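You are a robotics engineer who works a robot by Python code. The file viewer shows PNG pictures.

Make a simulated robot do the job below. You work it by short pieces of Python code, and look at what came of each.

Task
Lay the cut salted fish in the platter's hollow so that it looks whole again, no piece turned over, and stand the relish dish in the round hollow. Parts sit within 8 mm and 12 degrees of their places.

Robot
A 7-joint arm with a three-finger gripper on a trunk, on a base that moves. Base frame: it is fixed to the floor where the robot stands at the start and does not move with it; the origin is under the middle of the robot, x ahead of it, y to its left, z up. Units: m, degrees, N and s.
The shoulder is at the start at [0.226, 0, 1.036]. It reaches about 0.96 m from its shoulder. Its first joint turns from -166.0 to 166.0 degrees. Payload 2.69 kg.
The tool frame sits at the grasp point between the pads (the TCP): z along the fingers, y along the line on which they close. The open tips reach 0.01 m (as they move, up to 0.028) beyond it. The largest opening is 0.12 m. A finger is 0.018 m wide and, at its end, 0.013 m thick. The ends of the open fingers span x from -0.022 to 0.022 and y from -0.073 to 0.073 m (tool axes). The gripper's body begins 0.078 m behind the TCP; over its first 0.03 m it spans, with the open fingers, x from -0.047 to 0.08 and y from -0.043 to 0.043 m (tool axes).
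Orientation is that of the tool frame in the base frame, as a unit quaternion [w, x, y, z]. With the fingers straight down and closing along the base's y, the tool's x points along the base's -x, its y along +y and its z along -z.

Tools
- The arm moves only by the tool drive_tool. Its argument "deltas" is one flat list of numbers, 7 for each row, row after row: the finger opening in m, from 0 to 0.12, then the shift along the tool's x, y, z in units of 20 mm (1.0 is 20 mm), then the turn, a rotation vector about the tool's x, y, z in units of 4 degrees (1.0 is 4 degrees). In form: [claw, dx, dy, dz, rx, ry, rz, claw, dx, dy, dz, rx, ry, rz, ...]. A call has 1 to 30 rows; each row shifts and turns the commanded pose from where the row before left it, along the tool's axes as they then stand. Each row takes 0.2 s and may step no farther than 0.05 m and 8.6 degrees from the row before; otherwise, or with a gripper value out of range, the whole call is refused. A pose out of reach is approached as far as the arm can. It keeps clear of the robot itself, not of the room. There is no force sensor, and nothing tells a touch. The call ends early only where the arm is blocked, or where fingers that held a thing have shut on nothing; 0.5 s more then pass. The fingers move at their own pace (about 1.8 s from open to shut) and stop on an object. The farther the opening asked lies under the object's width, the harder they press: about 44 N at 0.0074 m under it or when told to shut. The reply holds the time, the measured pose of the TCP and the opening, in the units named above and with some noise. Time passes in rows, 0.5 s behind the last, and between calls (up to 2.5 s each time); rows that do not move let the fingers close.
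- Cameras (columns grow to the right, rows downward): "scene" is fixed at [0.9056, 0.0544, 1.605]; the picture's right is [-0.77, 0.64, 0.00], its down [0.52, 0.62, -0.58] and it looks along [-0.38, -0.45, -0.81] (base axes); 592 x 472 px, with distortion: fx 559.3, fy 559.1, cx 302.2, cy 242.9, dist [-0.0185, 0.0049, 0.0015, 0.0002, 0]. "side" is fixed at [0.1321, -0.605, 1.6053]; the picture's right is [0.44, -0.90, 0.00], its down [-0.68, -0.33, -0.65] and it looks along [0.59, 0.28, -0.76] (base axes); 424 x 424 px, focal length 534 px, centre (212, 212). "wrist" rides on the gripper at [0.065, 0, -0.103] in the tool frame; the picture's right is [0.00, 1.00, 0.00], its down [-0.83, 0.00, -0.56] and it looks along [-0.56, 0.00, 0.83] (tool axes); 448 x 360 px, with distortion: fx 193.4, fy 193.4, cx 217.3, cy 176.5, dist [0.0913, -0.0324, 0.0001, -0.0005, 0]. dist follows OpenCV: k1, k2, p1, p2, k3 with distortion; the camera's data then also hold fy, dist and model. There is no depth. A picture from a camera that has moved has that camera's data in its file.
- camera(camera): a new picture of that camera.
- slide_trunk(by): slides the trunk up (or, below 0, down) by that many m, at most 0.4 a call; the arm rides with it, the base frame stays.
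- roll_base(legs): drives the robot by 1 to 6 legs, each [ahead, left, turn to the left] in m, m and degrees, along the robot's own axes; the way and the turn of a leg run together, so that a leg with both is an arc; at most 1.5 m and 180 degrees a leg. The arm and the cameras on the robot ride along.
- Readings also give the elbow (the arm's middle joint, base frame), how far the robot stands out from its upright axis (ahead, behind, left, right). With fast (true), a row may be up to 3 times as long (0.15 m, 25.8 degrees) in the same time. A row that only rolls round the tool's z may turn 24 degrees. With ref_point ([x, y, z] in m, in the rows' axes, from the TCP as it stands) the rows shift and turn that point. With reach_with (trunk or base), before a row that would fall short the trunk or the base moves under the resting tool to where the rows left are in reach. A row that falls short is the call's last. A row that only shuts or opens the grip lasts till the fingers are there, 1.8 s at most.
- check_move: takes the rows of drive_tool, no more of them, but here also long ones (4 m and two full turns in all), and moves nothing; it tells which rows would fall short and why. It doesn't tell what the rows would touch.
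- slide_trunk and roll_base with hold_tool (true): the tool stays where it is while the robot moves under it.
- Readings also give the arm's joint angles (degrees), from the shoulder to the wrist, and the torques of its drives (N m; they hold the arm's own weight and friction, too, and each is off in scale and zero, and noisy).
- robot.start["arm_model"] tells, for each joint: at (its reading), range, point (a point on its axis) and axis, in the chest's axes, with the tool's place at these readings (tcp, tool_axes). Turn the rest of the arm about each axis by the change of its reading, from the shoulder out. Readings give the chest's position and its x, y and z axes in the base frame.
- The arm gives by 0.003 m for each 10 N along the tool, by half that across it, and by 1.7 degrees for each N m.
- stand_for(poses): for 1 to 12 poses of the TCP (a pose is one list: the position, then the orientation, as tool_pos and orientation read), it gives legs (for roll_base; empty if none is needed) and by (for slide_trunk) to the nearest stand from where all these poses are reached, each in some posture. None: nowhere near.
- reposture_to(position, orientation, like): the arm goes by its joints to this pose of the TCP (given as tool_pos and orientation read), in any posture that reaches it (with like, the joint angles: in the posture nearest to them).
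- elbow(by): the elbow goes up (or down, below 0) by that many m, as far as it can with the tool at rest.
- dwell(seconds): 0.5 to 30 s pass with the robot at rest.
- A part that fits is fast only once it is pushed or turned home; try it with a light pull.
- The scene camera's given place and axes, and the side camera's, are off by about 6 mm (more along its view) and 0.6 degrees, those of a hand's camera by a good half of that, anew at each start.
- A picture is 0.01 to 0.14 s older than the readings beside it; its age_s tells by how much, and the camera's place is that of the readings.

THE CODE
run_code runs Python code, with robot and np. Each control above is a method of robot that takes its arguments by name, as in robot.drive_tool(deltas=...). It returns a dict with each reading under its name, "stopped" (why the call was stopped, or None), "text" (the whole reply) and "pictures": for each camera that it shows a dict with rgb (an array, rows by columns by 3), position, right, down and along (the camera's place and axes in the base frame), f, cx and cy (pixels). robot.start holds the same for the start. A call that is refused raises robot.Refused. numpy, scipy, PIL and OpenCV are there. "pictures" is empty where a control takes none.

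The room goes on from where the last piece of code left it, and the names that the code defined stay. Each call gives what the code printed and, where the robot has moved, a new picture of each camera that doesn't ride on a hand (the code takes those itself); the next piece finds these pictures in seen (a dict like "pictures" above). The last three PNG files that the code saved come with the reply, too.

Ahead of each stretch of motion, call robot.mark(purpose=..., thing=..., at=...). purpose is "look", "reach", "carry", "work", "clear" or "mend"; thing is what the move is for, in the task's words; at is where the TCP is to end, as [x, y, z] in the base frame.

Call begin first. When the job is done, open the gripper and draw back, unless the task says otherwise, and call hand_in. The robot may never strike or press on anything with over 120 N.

Request:
begin()

```text
The code runs in /workdir/runs/start0.
time_s: 0.0
tool_pos: [0.3109, -0.3035, 1.0634]
orientation: [0.0, -0.001, 1.0, -0.001]
opening: 0.12
joint angles: [3.8, 112.9, 55.9, 121.9, 51.7, 103.4, 42.5]
joint torques: [-0.12, 11.87, -6.61, -4.98, -0.14, -0.02, 0.08]
elbow: [0.5457, -0.0509, 1.194]
trunk travel left (down, up): [-0.613, 0.0]
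robot x, y, heading: [-0.0011, -0.0015, -0.1]
stands out: [0.623, 0.306, 0.306, 0.386]
chest position: [0.125, -0.0001, 1.0355]
chest axes: [[1.0, 0.0, 0.0], [0.0, 1.0, 0.0], [0.0, 0.0, 1.0]]
at 0 s; pictures: scene, side
```

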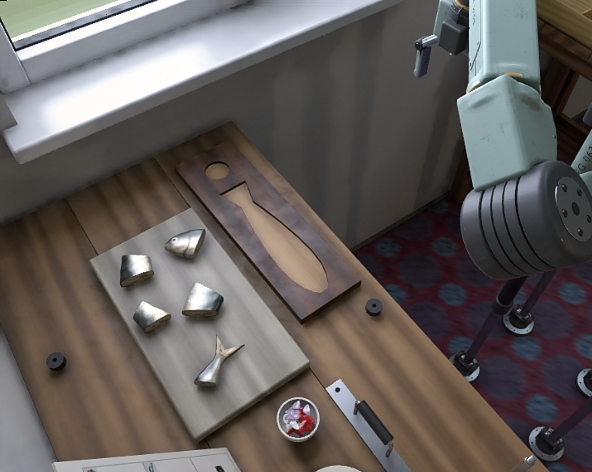

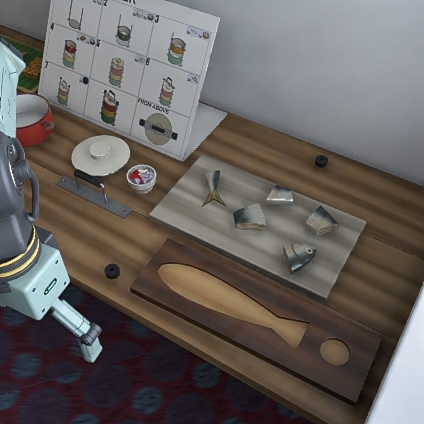

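```python
from PIL import Image
import cv2
S=robot.start
print(S.keys())
for k,v in S.items():
    if k!='pictures': print(k,v)
for k,p in S['pictures'].items():
    print(k,{a:b for a,b in p.items() if a!='rgb'})
def crop(img,box,s,name):
    im=Image.fromarray(img).crop(box); im=im.resize((im.width*s,im.height*s),Image.BICUBIC); im.save(name)
crop(S['pictures']['scene']['rgb'],(80,130,400,450),4,'a.png')
crop(S['pictures']['side']['rgb'],(100,140,400,424),4,'b.png')
w=robot.camera(camera='wrist')
print({a:b for a,b in w['pictures']['wrist'].items() if a!='rgb'})
crop(w['pictures']['wrist']['rgb'],(0,0,448,360),2,'c.png')
```

```text
dict_keys(['stopped', 'text', 'time_s', 'tool_pos', 'orientation', 'opening', 'joint angles', 'joint torques', 'elbow', 'trunk travel left (down, up)', 'robot x, y, heading', 'stands out', 'chest position', 'chest axes', 'pictures', 'arm_model'])
stopped None
text time_s: 0.0
tool_pos: [0.3109, -0.3035, 1.0634]
orientation: [0.0, -0.001, 1.0, -0.001]
opening: 0.12
joint angles: [3.8, 112.9, 55.9, 121.9, 51.7, 103.4, 42.5]
joint torques: [-0.12, 11.87, -6.61, -4.98, -0.14, -0.02, 0.08]
elbow: [0.5457, -0.0509, 1.194]
trunk travel left (down, up): [-0.613, 0.0]
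robot x, y, heading: [-0.0011, -0.0015, -0.1]
stands out: [0.623, 0.306, 0.306, 0.386]
chest position: [0.125, -0.0001, 1.0355]
chest axes: [[1.0, 0.0, 0.0], [0.0, 1.0, 0.0], [0.0, 0.0, 1.0]]
time_s 0.0
tool_pos [0.3109, -0.3035, 1.0634]
orientation [0.0, -0.001, 1.0, -0.001]
opening 0.12
joint angles [3.8, 112.9, 55.9, 121.9, 51.7, 103.4, 42.5]
joint torques [-0.12, 11.87, -6.61, -4.98, -0.14, -0.02, 0.08]
elbow [0.5457, -0.0509, 1.194]
trunk travel left (down, up) [-0.613, 0.0]
robot x, y, heading [-0.0011, -0.0015, -0.1]
stands out [0.623, 0.306, 0.306, 0.386]
chest position [0.125, -0.0001, 1.0355]
chest axes [[1.0, 0.0, 0.0], [0.0, 1.0, 0.0], [0.0, 0.0, 1.0]]
arm_model {'at': [3.8, 112.9, 55.92, 121.95, 51.67, 103.42, 42.46], 'range': [[-164.0, 164.0], [-66.0, 124.0], [-147.0, 147.0], [2.0, 147.0], [-164.0, 164.0], [-115.0, 115.0], [-172.0, 172.0]], 'point': [[0.1, 0.0, 0.1], [0.1, 0.0, 0.0], [0.1993, -0.0066, 0.042], [0.4213, -0.0507, 0.1583], [0.361, -0.1433, 0.2063], [0.1854, -0.304, 0.2631], [0.1854, -0.304, 0.1931]], 'axis': [[0.0, 0.0, -1.0], [-0.0663, -0.9978, 0.0], [0.9191, -0.0611, 0.3891], [0.2844, -0.5804, -0.763], [-0.7176, -0.6567, 0.2321], [0.6751, -0.7377, 0.0], [0.0, 0.0, -1.0]], 'slides': [False, False, False, False, False, False, False], 'tcp': [0.1854, -0.304, 0.0277], 'tool_axes': [[-1.0, 0.0, 0.0], [0.0, 1.0, 0.0], [0.0, 0.0, -1.0]]}
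scene {'position': array([0.9056, 0.0544, 1.605 ]), 'right': array([-0.7658,  0.6431,  0.    ]), 'down': array([ 0.5223,  0.622 , -0.5833]), 'along': array([-0.3751, -0.4467, -0.8123]), 'f': 559.3, 'cx': 302.2, 'cy': 242.9, 'fy': 559.1, 'dist': array([-0.0185,  0.0049,  0.0015,  0.0002,  0.    ]), 'model': 'radial', 'age_s': 0.096}
wrist {'position': array([ 0.2452, -0.3059,  1.1677]), 'right': array([-4.9e-03,  1.0e+00, -3.0e-04]), 'down': array([0.8317, 0.0042, 0.5553]), 'along': array([ 0.5552,  0.0024, -0.8317]), 'f': 193.4, 'cx': 217.3, 'cy': 176.5, 'fy': 193.4, 'dist': array([ 0.0913, -0.0324,  0.0001, -0.0005,  0.    ]), 'model': 'radial', 'age_s': 0.096}
side {'position': array([ 0.1321, -0.605 ,  1.6053]), 'right': array([ 0.4361, -0.8999,  0.    ]), 'down': array([-0.6831, -0.3311, -0.651 ]), 'along': array([ 0.5858,  0.2839, -0.7591]), 'f': 534.2, 'cx': 212.0, 'cy': 212.0, 'age_s': 0.116}
{'position': array([ 0.2452, -0.3059,  1.1677]), 'right': array([-4.9e-03,  1.0e+00, -3.0e-04]), 'down': array([0.8317, 0.0042, 0.5553]), 'along': array([ 0.5552,  0.0024, -0.8317]), 'f': 193.4, 'cx': 217.3, 'cy': 176.5, 'fy': 193.4, 'dist': array([ 0.0913, -0.0324,  0.0001, -0.0005,  0.    ]), 'model': 'radial', 'age_s': 0.096}
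at 0 s; pictures: a.png, b.png, c.png
```

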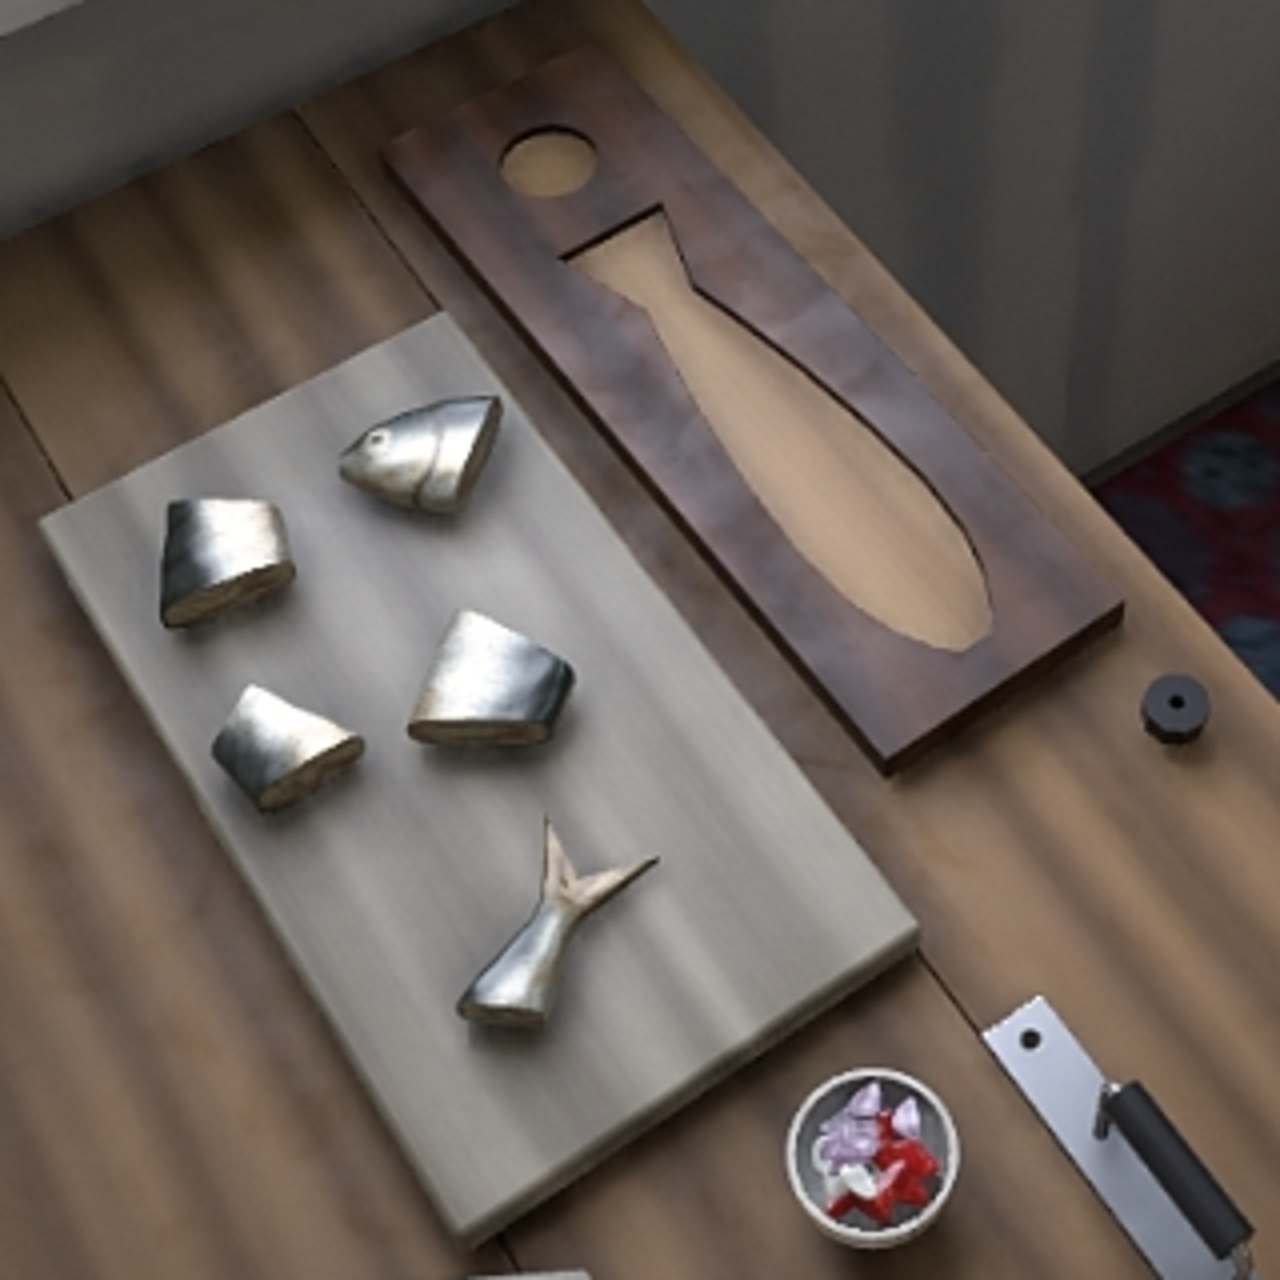

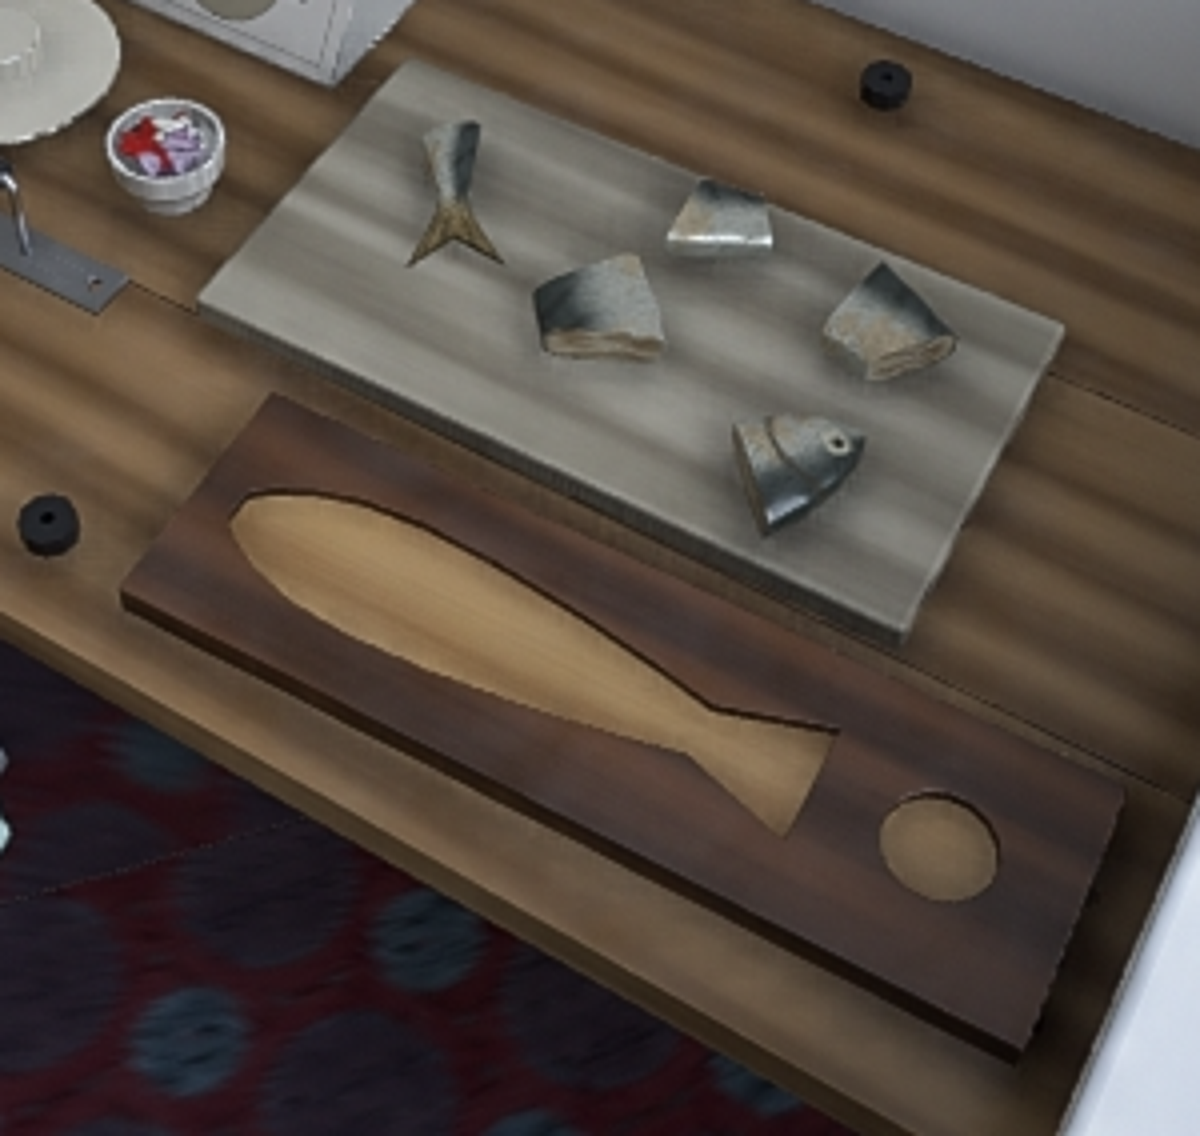

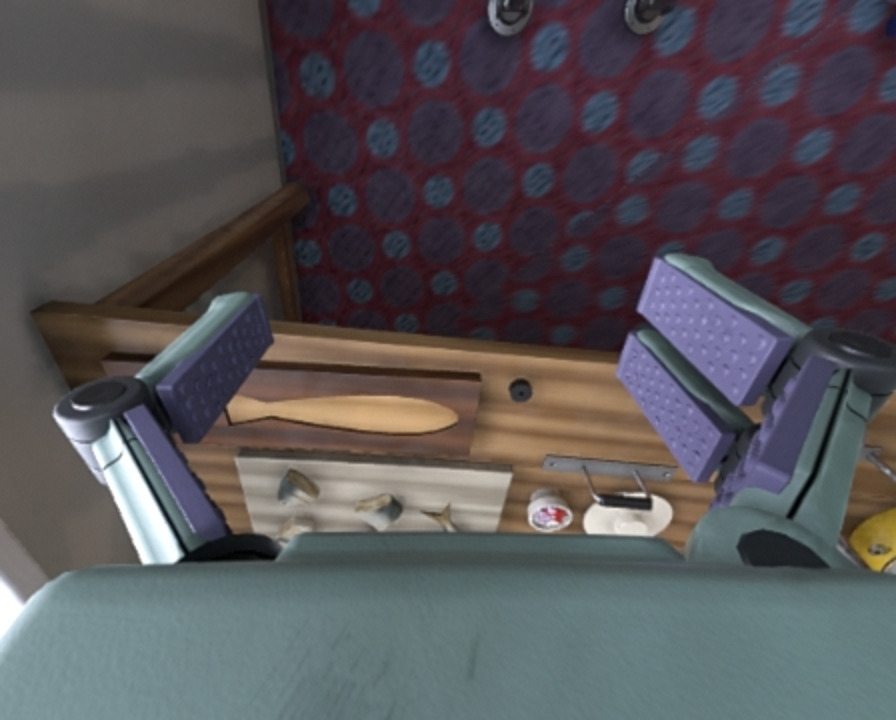

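```python
from scipy.spatial.transform import Rotation as Rot
from scipy.optimize import least_squares
def K(p): return np.array([[p['f'],0,p['cx']],[0,p.get('fy',p['f']),p['cy']],[0,0,1.]])
def D(p): return np.array(p.get('dist',np.zeros(5)),float)
def Rm(p): return np.array([p['right'],p['down'],p['along']],float)
def ray(p,uv):
    uv=np.array(uv,float).reshape(-1,1,2)
    n=cv2.undistortPointsIter(uv,K(p),D(p),None,None,(cv2.TERM_CRITERIA_COUNT|cv2.TERM_CRITERIA_EPS,50,1e-9)).reshape(-1,2)
    d=np.c_[n,np.ones(len(n))]@Rm(p)
    return d/np.linalg.norm(d,axis=1)[:,None]
def proj(p,X):
    X=np.array(X,float).reshape(-1,3)
    c=(X-p['position'])@Rm(p).T
    x=c[:,0]/c[:,2];y=c[:,1]/c[:,2];k1,k2,p1,p2,k3=D(p)
    r2=x*x+y*y;q=1+k1*r2+k2*r2*r2+k3*r2**3
    xd=x*q+2*p1*x*y+p2*(r2+2*x*x);yd=y*q+p1*(r2+2*y*y)+2*p2*x*y
    out=np.c_[p['f']*xd+p['cx'],p.get('fy',p['f'])*yd+p['cy']]
    out[(c[:,2]<=0)|(r2>3.5)]=-1000
    return out
def onz(p,uv,z):
    d=ray(p,uv);t=(z-p['position'][2])/d[:,2]
    return p['position']+d*t[:,None]
def tri(obs):
    A=np.zeros((3,3));b=np.zeros(3)
    for p,uv in obs:
        d=ray(p,uv)[0];M=np.eye(3)-np.outer(d,d);A+=M;b+=M@p['position']
    X=np.linalg.solve(A,b)
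    return X,[np.round(proj(p,X)[0]-uv,1) for p,uv in obs]
def avg(cam,n=8):
    ps=[robot.camera(camera=cam)['pictures'][cam] for _ in range(n)]
    p=dict(ps[-1]);p['rgb']=np.clip(np.mean([q['rgb'].astype(float) for q in ps],0)+.5,0,255).astype(np.uint8)
    for k in ['position','right','down','along']: p[k]=np.mean([q[k] for q in ps],0)
    return p
sc0=avg('scene');sd0=avg('side');w0=avg('wrist')
A=lambda x,y:np.array([80+(x+.5)/4-.5,130+(y+.5)/4-.5]);B=lambda x,y:np.array([100+(x+.5)/4-.5,140+(y+.5)/4-.5]);C=lambda x,y:np.array([(x+.5)/2-.5,(y+.5)/2-.5])
pts={'board near -y':(A(443,311),B(904,629),C(236,457)),'board far -y':(A(40,521),B(1065,326),None),'board near +y':(A(918,926),B(198,298),C(513,472)),'board far+y':(A(463,1232),B(411,59),None),
'pl near +y':(A(1123,601),B(121,591),C(481,380)),'pl far +y':(A(886,760),B(273,394),C(470,455)),'pl near -y':(A(590,42),B(1021,1051),C(104,360)),'pl far -y':(A(381,149),B(1124,790),None),
'tail near':(A(663,203),B(784,837),None),'tail far':(A(558,258),B(840,729),None),'eye':(A(377,438),B(838,442),None),'knob':(A(1176,701),B(47,518),C(520,391)),'dish':(A(873,1155),B(166,142),C(550,517)),'tip1':(A(546,817),B(503,263),None),'tip2':(A(659,858),B(408,266),None),'round':(A(547,160),B(939,845),None)}
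for k,(a,b,c) in pts.items():
    X,e=tri([(sc0,a),(sd0,b)]);print(k,X.round(4),e)
    if c is not None:
        X,e=tri([(sc0,a),(sd0,b),(w0,c)]);print('   3:',X.round(4),e)
```

```text
board near -y [ 0.6486 -0.5679  0.8222] [array([-0.7, -0.2]), array([-0.7,  0.3])]
   3: [ 0.6485 -0.5674  0.8163] [array([0.1, 2. ]), array([-1.6,  2.1]), array([-2. ,  1.9])]
board far -y [ 0.843  -0.5842  0.8204] [array([-1.3, -0.5]), array([-1.1,  0.6])]
board near +y [ 0.6775 -0.2042  0.8222] [array([-1.3, -0.2]), array([-1. ,  0.2])]
   3: [ 0.6763 -0.2021  0.818 ] [array([0.2, 1.4]), array([-2. ,  1.7]), array([-1.4,  1.5])]
board far+y [ 0.8716 -0.2206  0.8208] [array([-2.2, -0.5]), array([-1.4,  0.5])]
pl near +y [ 0.5199 -0.2583  0.8222] [array([-0.9, -0.1]), array([-0.8,  0.2])]
   3: [ 0.5184 -0.2563  0.819 ] [array([0.5, 1.2]), array([-2.1,  1.4]), array([-1.7,  1.6])]
pl far +y [ 0.6419 -0.2651  0.8224] [array([-1.2, -0.2]), array([-1. ,  0.3])]
   3: [ 0.6411 -0.2628  0.8193] [array([0.2, 1.4]), array([-2.2,  1.1]), array([-1.7,  1.2])]
pl near -y [ 0.4958 -0.6648  0.8214] [array([0.4, 0.2]), array([ 0.5, -0.2])]
   3: [ 0.4956 -0.6643  0.8148] [array([1. , 2.7]), array([-0.7,  1.5]), array([-3.4,  1.8])]
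pl far -y [ 0.6156 -0.6712  0.8219] [array([-0.4, -0.1]), array([-0.5,  0.2])]
tail near [ 0.5348 -0.5548  0.8246] [array([-0.8, -0.2]), array([-0.9,  0.4])]
tail far [ 0.591  -0.5593  0.8232] [array([-0.6, -0.2]), array([-0.6,  0.3])]
eye [ 0.7149 -0.5124  0.8418] [array([-0.9, -0.3]), array([-0.8,  0.4])]
knob [ 0.5371 -0.2099  0.8242] [array([-0.9, -0.1]), array([-0.8,  0.2])]
   3: [ 0.5348 -0.2087  0.8198] [array([0.3, 1. ]), array([-1.7,  2.3]), array([-1.1,  2. ])]
dish [ 0.7488 -0.1451  0.8374] [array([-1.7, -0.3]), array([-1.1,  0.3])]
   3: [ 0.7482 -0.1437  0.8341] [array([-0.6,  0.9]), array([-1.7,  1.4]), array([-0.8,  1.1])]
tip1 [ 0.7587 -0.3286  0.8261] [array([-1. , -0.3]), array([-0.8,  0.3])]
tip2 [ 0.7362 -0.2874  0.8263] [array([-1.5, -0.4]), array([-1.2,  0.4])]
round [ 0.5596 -0.6118  0.8238] [array([-0.2, -0. ]), array([-0.2,  0.1])]
at 0 s; pictures: none, as the robot has not moved
```

```python
def ortho(p,z,x0,x1,y0,y1,res=0.0005,grid=0.02,gain=1.0):
    # picture: up = +x, left = +y
    xs=np.arange(x1,x0,-res);ys=np.arange(y1,y0,-res)
    X,Y=np.meshgrid(xs,ys,indexing='ij')
    uv=proj(p,np.c_[X.ravel(),Y.ravel(),np.full(X.size,z)]).reshape(X.shape+(2,)).astype(np.float32)
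    im=cv2.remap(p['rgb'],uv[...,0],uv[...,1],cv2.INTER_CUBIC)
    if gain!=1: im=np.clip(im*gain,0,255).astype(np.uint8)
    if grid:
        ov=im.copy()
        for x in np.arange(np.ceil(x0/grid)*grid,x1,grid):
            r=int(round((x1-x)/res));cv2.line(ov,(0,r),(im.shape[1],r),(0,255,255),1)
        for y in np.arange(np.ceil(y0/grid)*grid,y1,grid):
            c=int(round((y1-y)/res));cv2.line(ov,(c,0),(c,im.shape[0]),(0,255,255),1)
        im=cv2.addWeighted(im,.8,ov,.2,0)
        for x in np.arange(np.ceil(x0/grid)*grid,x1,grid):
            r=int(round((x1-x)/res));cv2.putText(im,'%.0f'%(x*1000),(0,r-2),0,.4,(255,255,0),1)
        for y in np.arange(np.ceil(y0/grid)*grid,y1,grid):
            c=int(round((y1-y)/res));cv2.putText(im,'%.0f'%(y*1000),(c+1,12),0,.4,(255,255,0),1)
    return im
def save(im,n): Image.fromarray(im).save(n)
save(ortho(sc0,.822,.48,.9,-.69,-.1,0.0004),'a.png')
save(ortho(sd0,.822,.48,.9,-.69,-.1,0.0004,gain=1.3),'b.png')
```

```text
at 0 s; pictures: a.png, b.png
```

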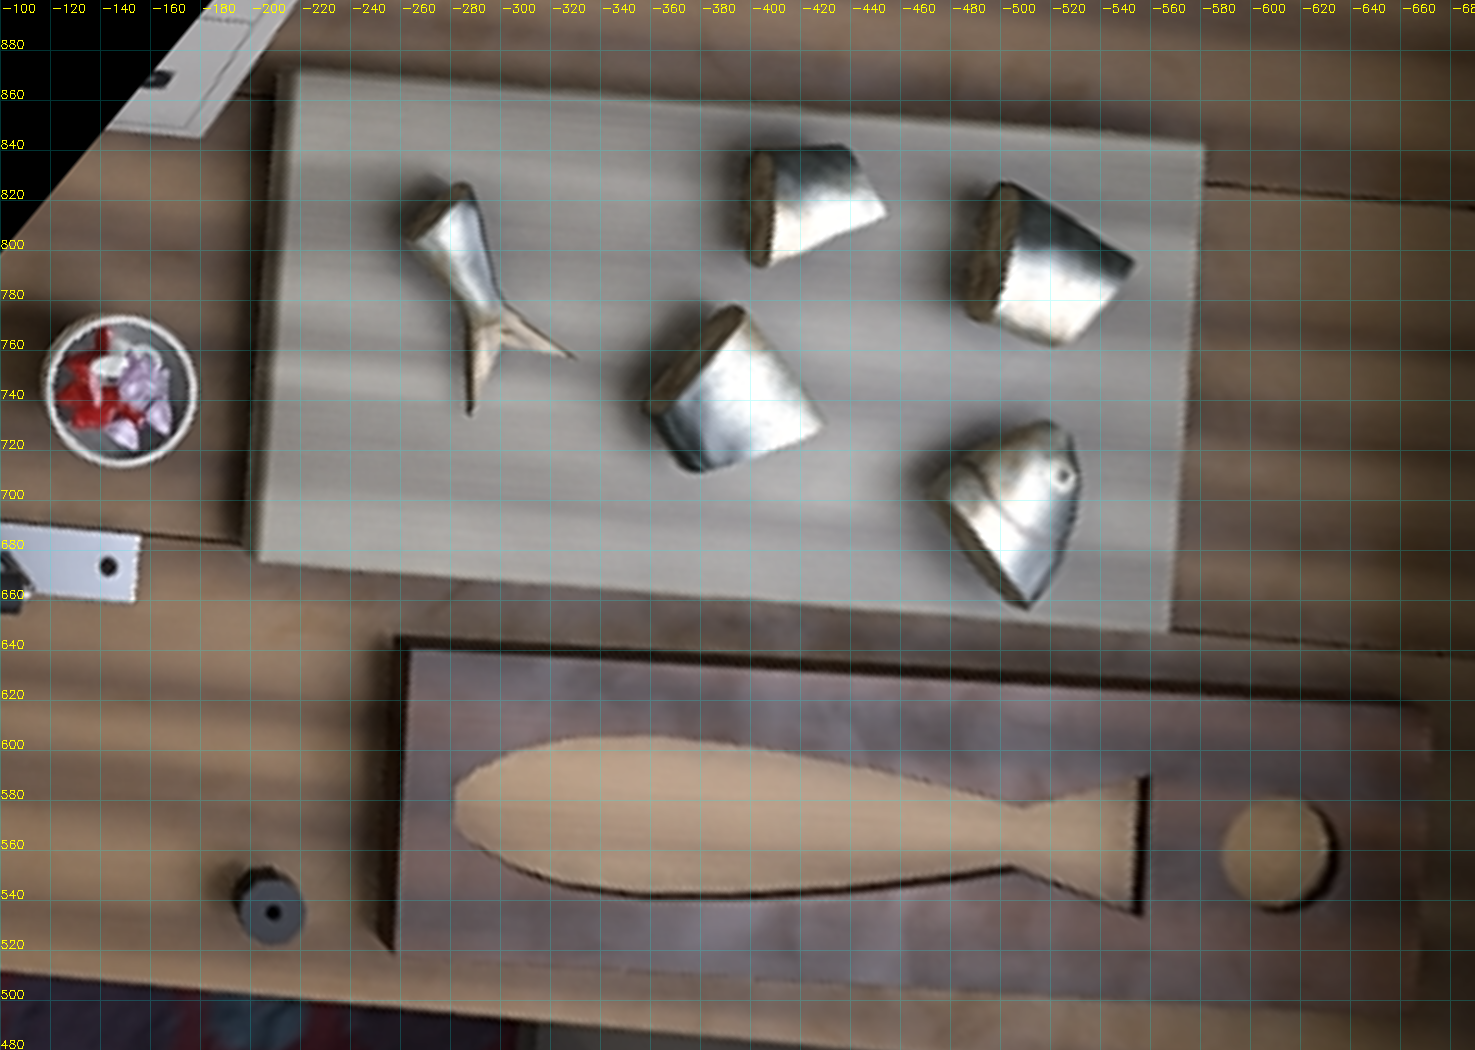

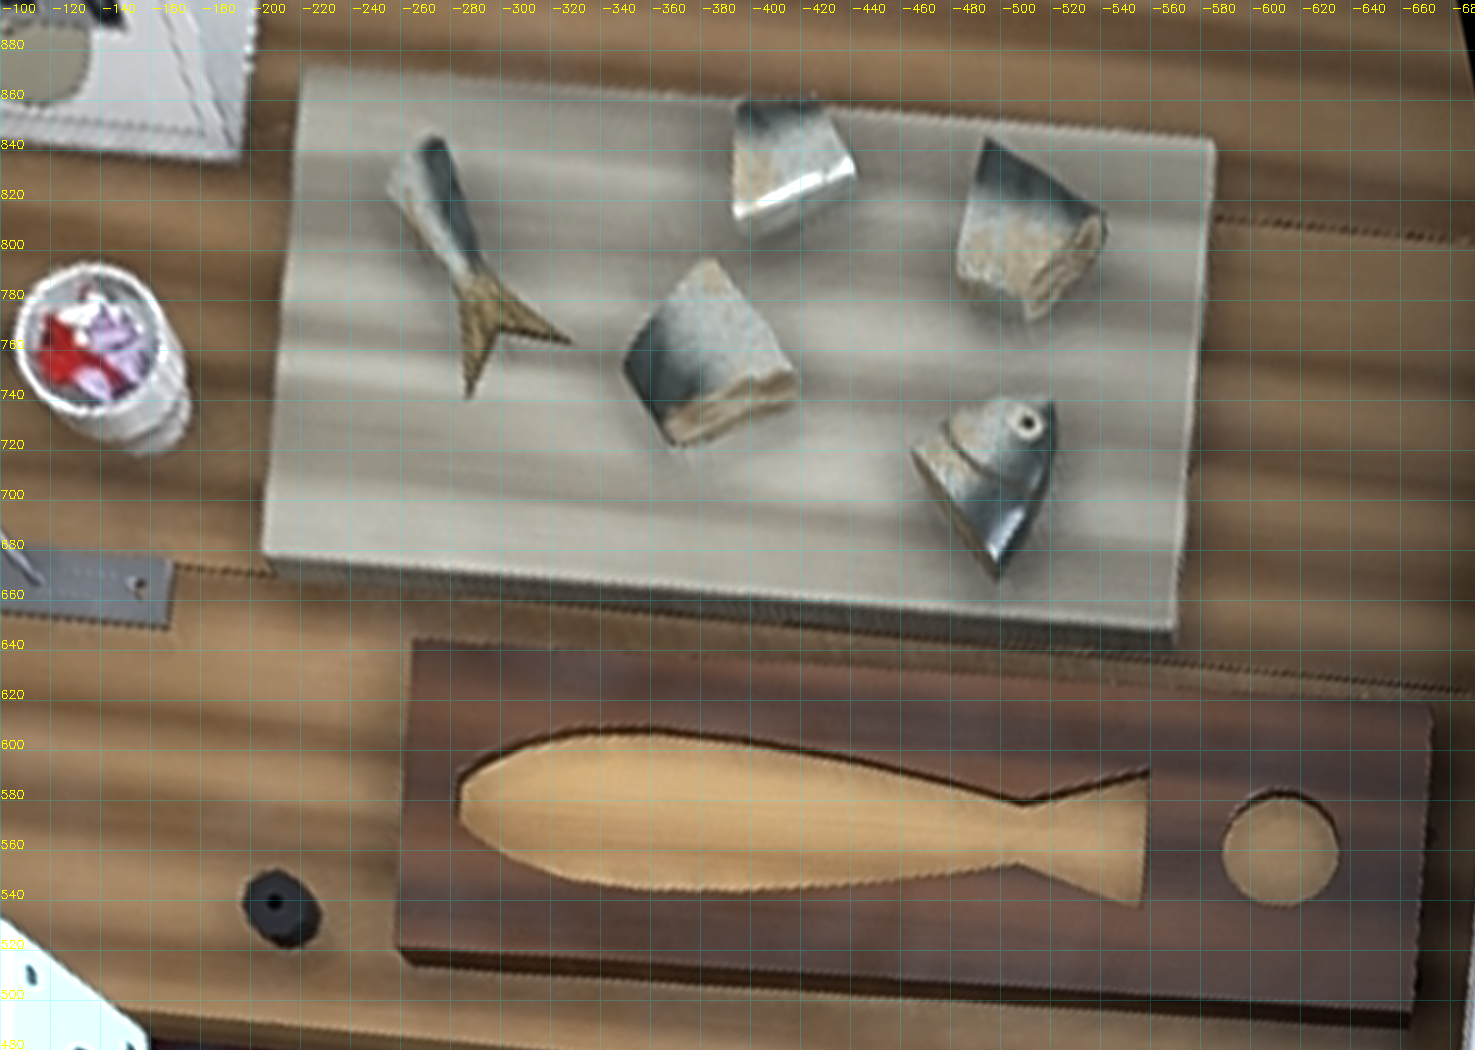

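```python
print(onz(sc0,[(518,320),(465,365),(546,440),(590,382)],0.03).round(3))
print(onz(w0,[(255,5),(325,5)],0.03).round(3))
print('wall foot',onz(sc0,[(360,246),(450,192)],0.0).round(3),onz(w0,[(133,5),(141,85)],0).round(3))
print('table corner',onz(sc0,[(232,121),(0,225)],0.808).round(3))
# sill front edge line: scene points, side points
for z in [0.9,0.95,1.0,1.05]:
    print(z,onz(sc0,[(17,152),(380,0)],z).round(3).tolist(),onz(sd0,[(424,291),(368,424)],z).round(3).tolist())
crop(sc0['rgb'],(0,0,592,472),2,'a.png');crop(sd0['rgb'],(0,0,424,424),3,'b.png')
def tiles(p,cs,r,s):
    out=[]
    for c in cs:
        u,v=proj(p,c)[0];u=int(u);v=int(v)
        im=cv2.resize(p['rgb'][v-r:v+r,u-r:u+r],None,fx=s,fy=s,interpolation=cv2.INTER_CUBIC);out.append(im);print(u-r,v-r)
    return np.hstack(out)
cs=[(.70,-.5,.83),(.745,-.387,.83),(.795,-.513,.83),(.825,-.42,.83),(.785,-.29,.83),(.748,-.145,.825)]
save(np.vstack([tiles(sc0,cs[:3],30,8),tiles(sd0,cs[:3],30,8),tiles(sc0,cs[3:],30,8),tiles(sd0,cs[3:],30,8)]),'c.png')
```

```text
[[-0.151 -0.143  0.03 ]
 [ 0.094 -0.152  0.03 ]
 [ 0.093  0.139  0.03 ]
 [-0.148  0.122  0.03 ]]
[[ 0.116 -0.144  0.03 ]
 [ 0.118  0.155  0.03 ]]
wall foot [[ 0.017 -0.687  0.   ]
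 [-0.417 -0.65   0.   ]] [[ 0.118 -0.678  0.   ]
 [ 0.433 -0.717  0.   ]]
table corner [[ 0.448 -0.718  0.808]
 [ 0.93  -0.766  0.808]]
0.9 [[0.839, -0.81, 0.9], [0.007, -0.741, 0.9]] [[0.675, -0.706, 0.9], [0.439, -0.681, 0.9]]
0.95 [[0.843, -0.749, 0.95], [0.071, -0.684, 0.95]] [[0.636, -0.699, 0.95], [0.417, -0.676, 0.95]]
1.0 [[0.848, -0.687, 1.0], [0.135, -0.628, 1.0]] [[0.598, -0.691, 1.0], [0.395, -0.671, 1.0]]
1.05 [[0.853, -0.626, 1.05], [0.198, -0.571, 1.05]] [[0.559, -0.684, 1.05], [0.373, -0.665, 1.05]]
155 212
170 271
102 237
268 228
219 189
291 193
116 286
185 330
266 390
251 166
182 159
110 149
at 0 s; pictures: a.png, b.png, c.png
```

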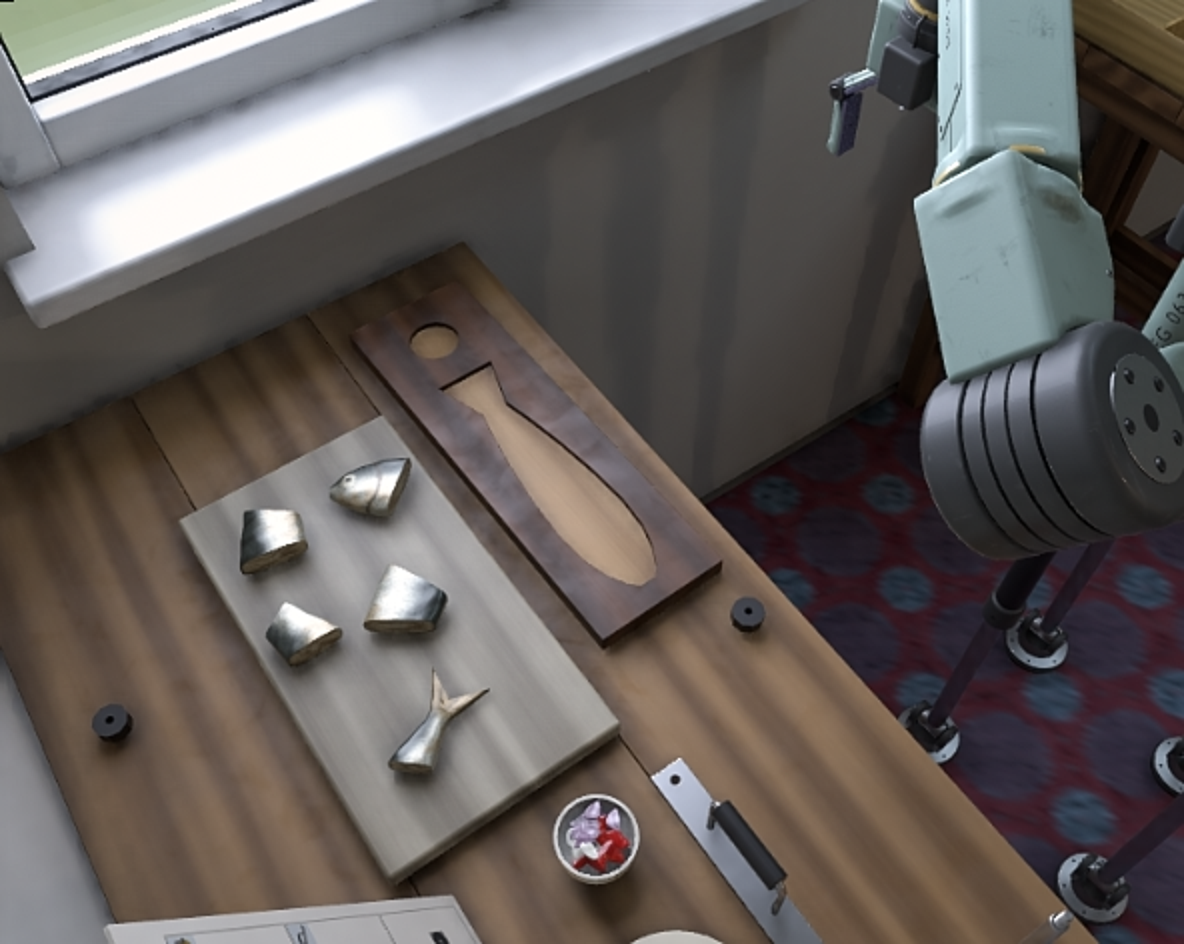

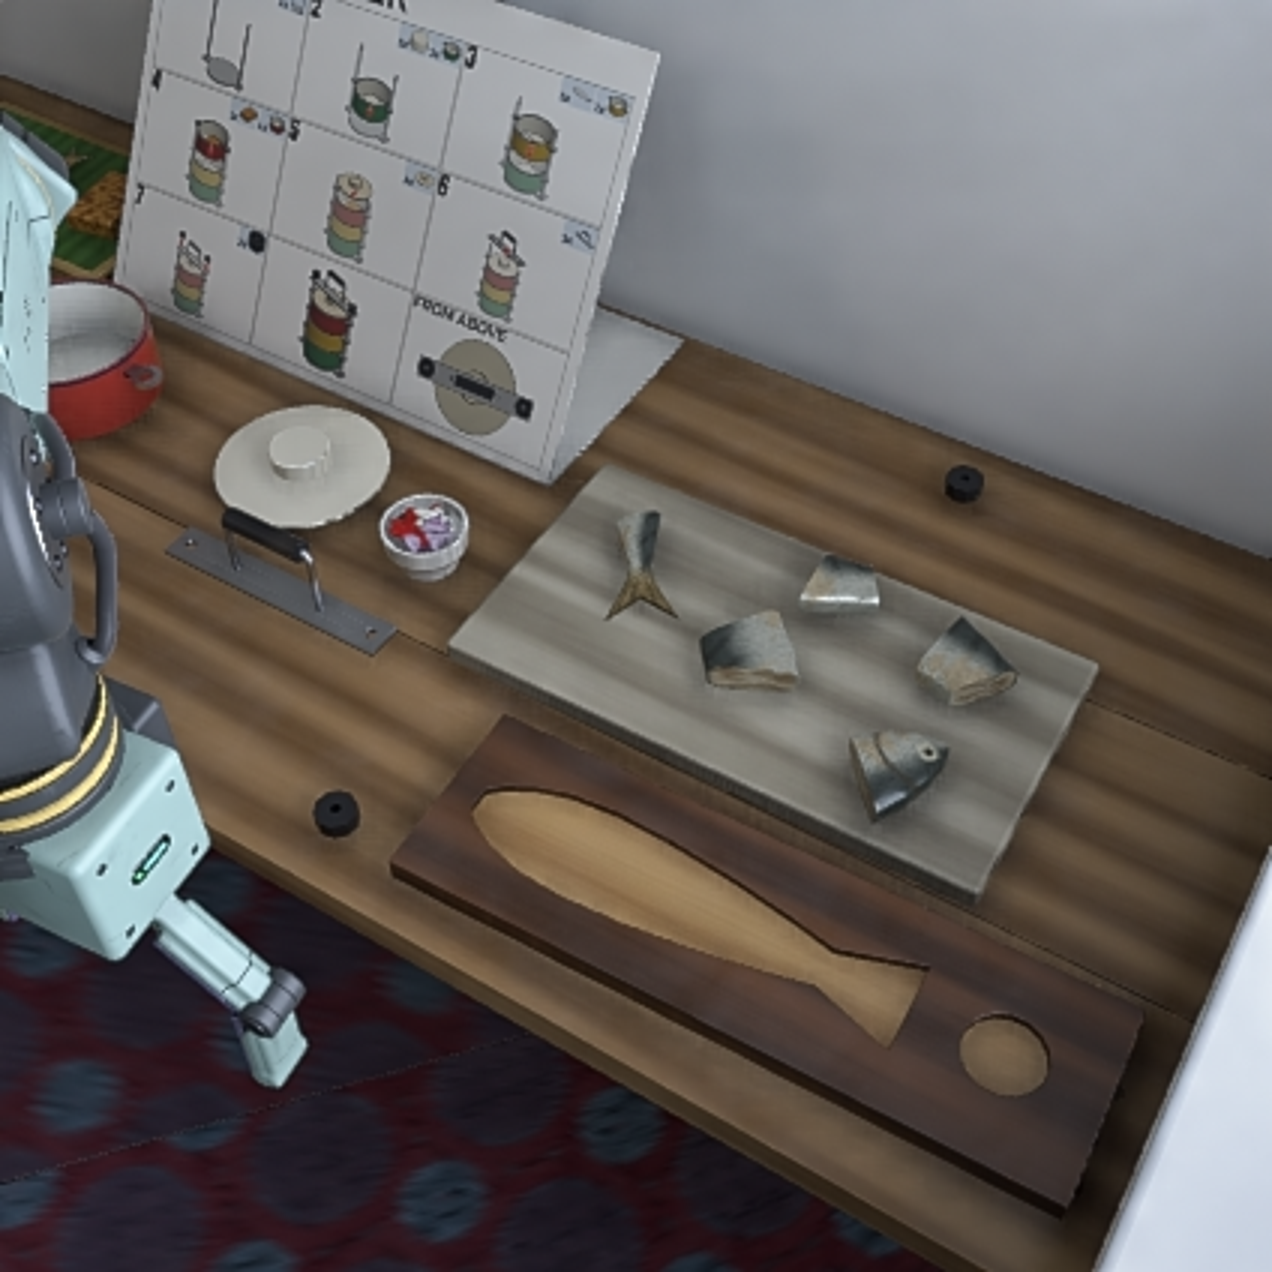

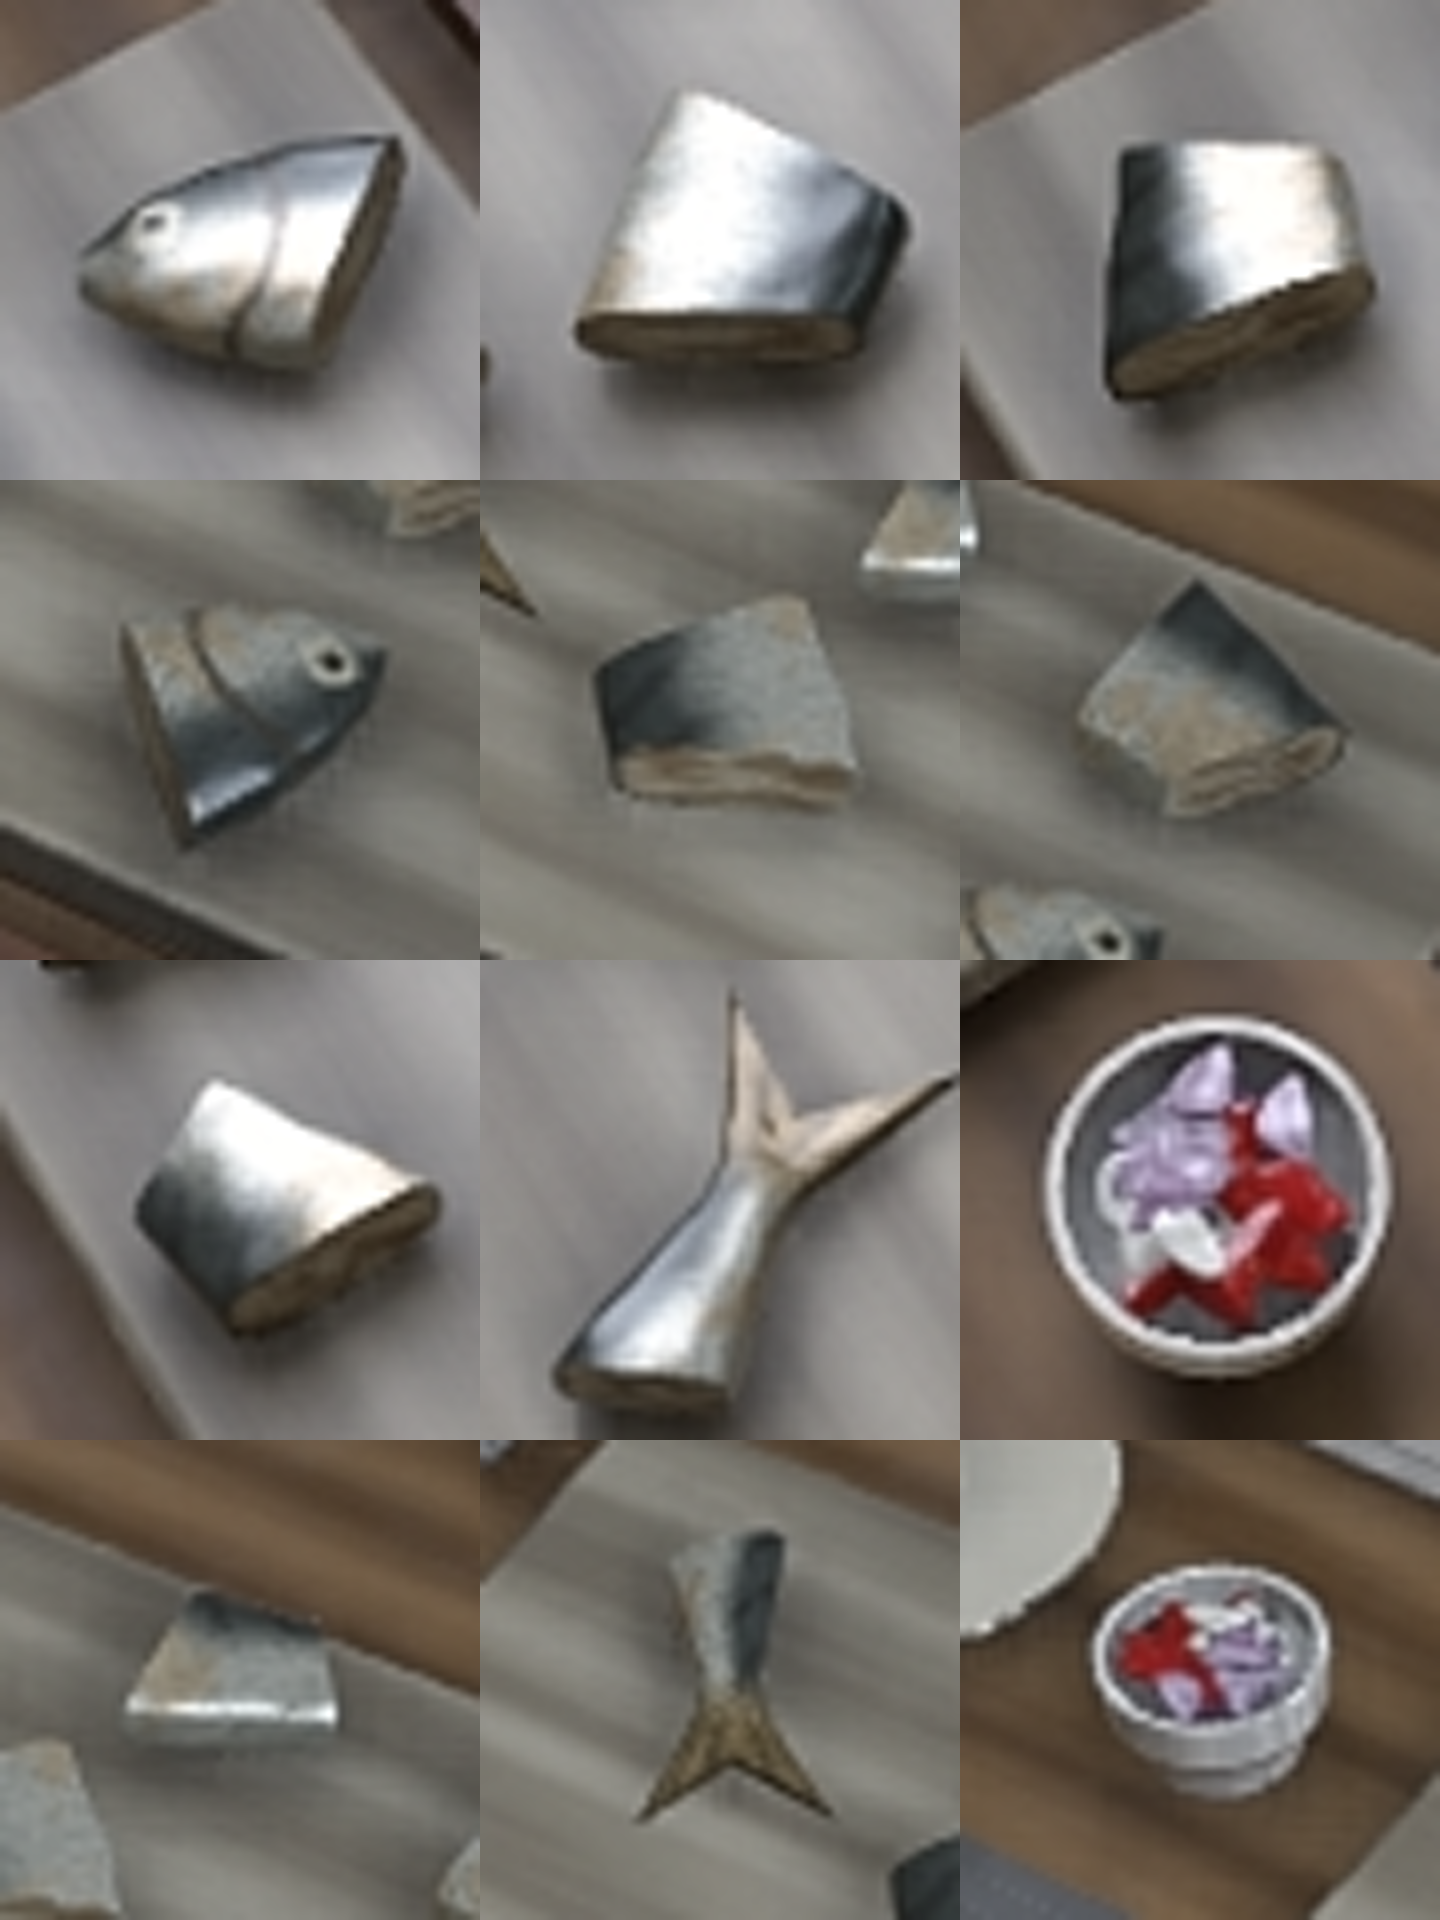

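```python
AM=S['arm_model']
def fk(q):
    R=np.eye(3);t=np.zeros(3);P=[]
    for i in range(7):
        a=np.array(AM['axis'][i]);p=np.array(AM['point'][i]);P.append(R@p+t)
        Ri=Rot.from_rotvec(a/np.linalg.norm(a)*np.radians(q[i]-AM['at'][i])).as_matrix()
        t=R@(p-Ri@p)+t;R=R@Ri
    return R@np.array(AM['tcp'])+t,R@np.array(AM['tool_axes']).T,P
def Rphi(phi):
    a=np.radians(phi);y=np.array([np.cos(a),np.sin(a),0]);z=np.array([0,0,-1.]);return np.c_[np.cross(y,z),y,z]
def quat(R):
    q=Rot.from_matrix(R).as_quat();return [q[3],q[0],q[1],q[2]]
def Rq(q): return Rot.from_quat([q[1],q[2],q[3],q[0]]).as_matrix()
def simpath(q,chest,p1,ph0,ph1,n=40):
    q=np.array(q,float);p0=fk(q)[0]+chest
    for t in np.linspace(0,1,n)[1:]:
        p=p0+(np.array(p1)-p0)*t-chest;R=Rphi(ph0+(ph1-ph0)*t)
        for it in range(3):
            def e(q):
                a,b,_=fk(q);return np.r_[p-a,Rot.from_matrix(R@b.T).as_rotvec()*.3]
            e0=e(q);J=np.array([(e0-e(q+np.eye(7)[i]*.01))/.01 for i in range(7)]).T
            q=q+np.linalg.pinv(J)@e0
    return q
seq=[('head',(.70,-.5,.85),241),('pl',(.578,-.325,.85),366),('A',(.745,-.387,.85),306),('pl',(.576,-.365,.85),176),('B',(.795,-.513,.85),335),('pl',(.573,-.41,.85),352),('C',(.825,-.42,.85),198),('pl',(.57,-.455,.85),186),('T',(.8,-.28,.85),128),('pl',(.568,-.49,.85),186),('D',(.749,-.145,.85),90),('pl',(.56,-.612,.86),30)]
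for b in [(0,-.27)]:
    ch=np.array([.125+b[0],b[1],1.0355]);q=AM['at'];ph=90
    for n,p,f in seq:
        q=simpath(q,ch,p,ph,f);ph=f;print(n,q.round(0),(fk(q)[2][3]+ch).round(2))
print(robot.stand_for(poses=[list(p)+quat(Rphi(f)) for n,p,f in seq])['text'])
print('rod',tri([(sc0,np.array([529,460.])),(w0,C(872,452))]))
print('furn',onz(sc0,[(540,12),(591,50)],.75).round(2),onz(sc0,[(540,12),(591,50)],.6).round(2))
crop(w0['rgb'],(250,170,448,300),6,'a.png')
```

```text
head [-22. 107.  98.  97.  74.  81. -43.] [ 0.56 -0.17  1.13]
pl [ -57.  127.   99.  131.   64.   60. -161.] [ 0.41 -0.05  1.25]
A [-34. 111. 102.  96.  70.  77. -93.] [ 0.53 -0.11  1.16]
pl [-51. 104.  88. 130.  78.  82.  15.] [ 0.47 -0.02  1.13]
B [ -11.  108.  108.   73.   67.   79. -121.] [ 0.57 -0.23  1.14]
pl [ -42.  125.   99.  128.   65.   63. -159.] [ 0.47 -0.1   1.24]
C [-22. 101.  97.  73.  78.  87.  22.] [ 0.57 -0.17  1.1 ]
pl [-35. 106.  90. 125.  77.  81.  -5.] [ 0.53 -0.1   1.13]
T [-42.  98.  91.  85.  82.  89.  99.] [ 0.51 -0.06  1.08]
pl [-29. 106.  91. 122.  77.  81.  -8.] [ 0.54 -0.13  1.13]
D [-61.  96.  88.  94.  84.  91. 146.] [0.43 0.03 1.07]
pl [ -9.  98.  87. 108.  81.  90. 141.] [ 0.58 -0.25  1.09]
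legs: [[0.15, -0.15, 0.0]]
by: 0.0
rod (array([0.55528185, 0.10683586, 0.88333631]), [array([15.5,  0.2]), array([-12.8,   1.7])])
furn [[-0.48 -0.59  0.75]
 [-0.44 -0.41  0.75]] [[-0.72 -0.71  0.6 ]
 [-0.67 -0.49  0.6 ]]
at 0 s; pictures: scene, side, a.png
```

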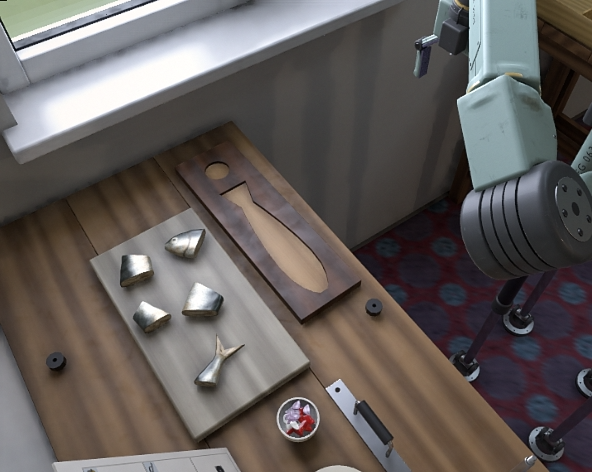

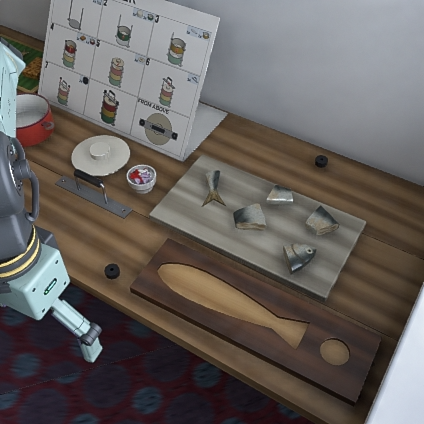

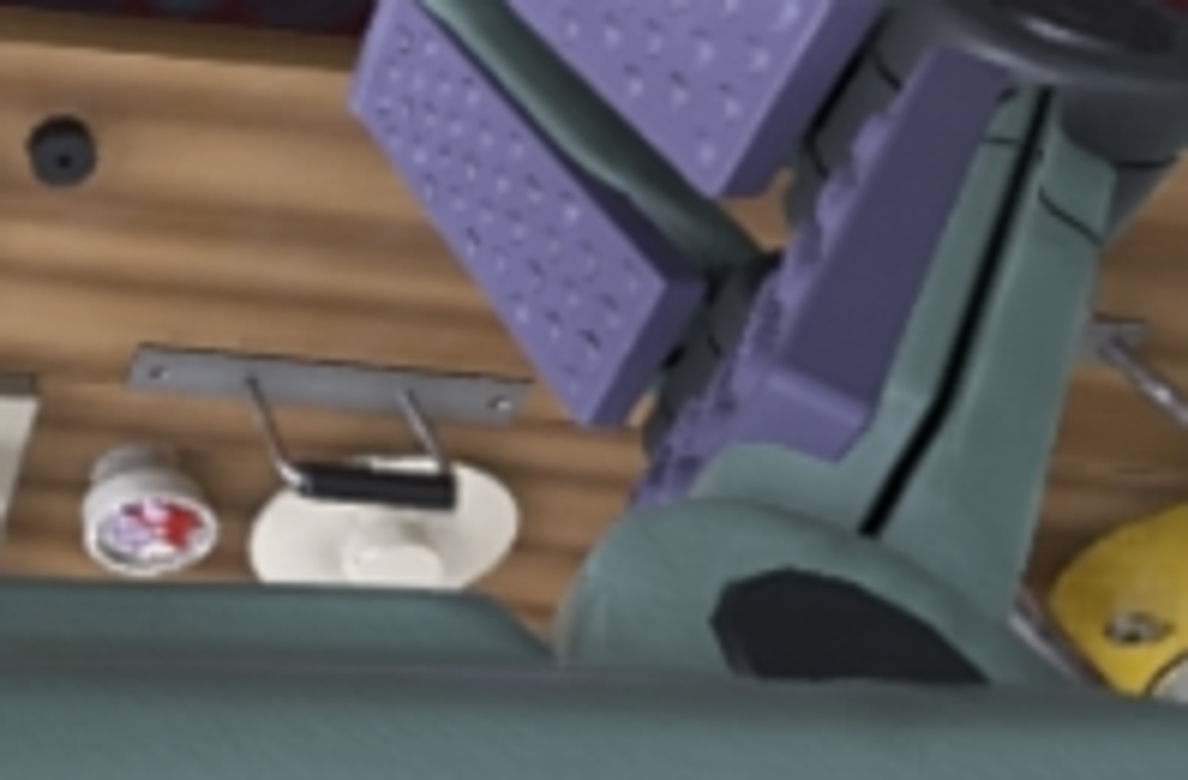

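```python
robot.mark(purpose='reach',thing='head piece of the salted fish',at=[0.70,-0.50,0.85])
r=robot.roll_base(legs=[[0,-0.27,0]])
print(r['text'])
w1=avg('wrist');crop(w1['rgb'],(0,0,448,360),3,'a.png')
print(robot.camera(camera='wrist')['text'])
```

```text
time_s: 2.8
tool_pos: [0.3158, -0.5701, 1.0635]
orientation: [0.0, -0.004, 1.0, -0.001]
opening: 0.12
joint angles: [3.8, 112.9, 55.9, 121.9, 51.7, 103.4, 42.5]
joint torques: [-0.34, 11.64, -6.47, -4.75, -0.04, -0.11, 0.09]
elbow: [0.5507, -0.3181, 1.1951]
trunk travel left (down, up): [-0.613, 0.0]
robot x, y, heading: [-0.0019, -0.2703, 0.3]
stands out: [0.623, 0.306, 0.306, 0.385]
chest position: [0.1275, -0.2684, 1.0362]
chest axes: [[1.0, 0.0089, 0.0], [-0.0089, 1.0, -0.0004], [0.0, 0.0004, 1.0]]
taken
at 3 s; pictures: scene, side, a.png
```

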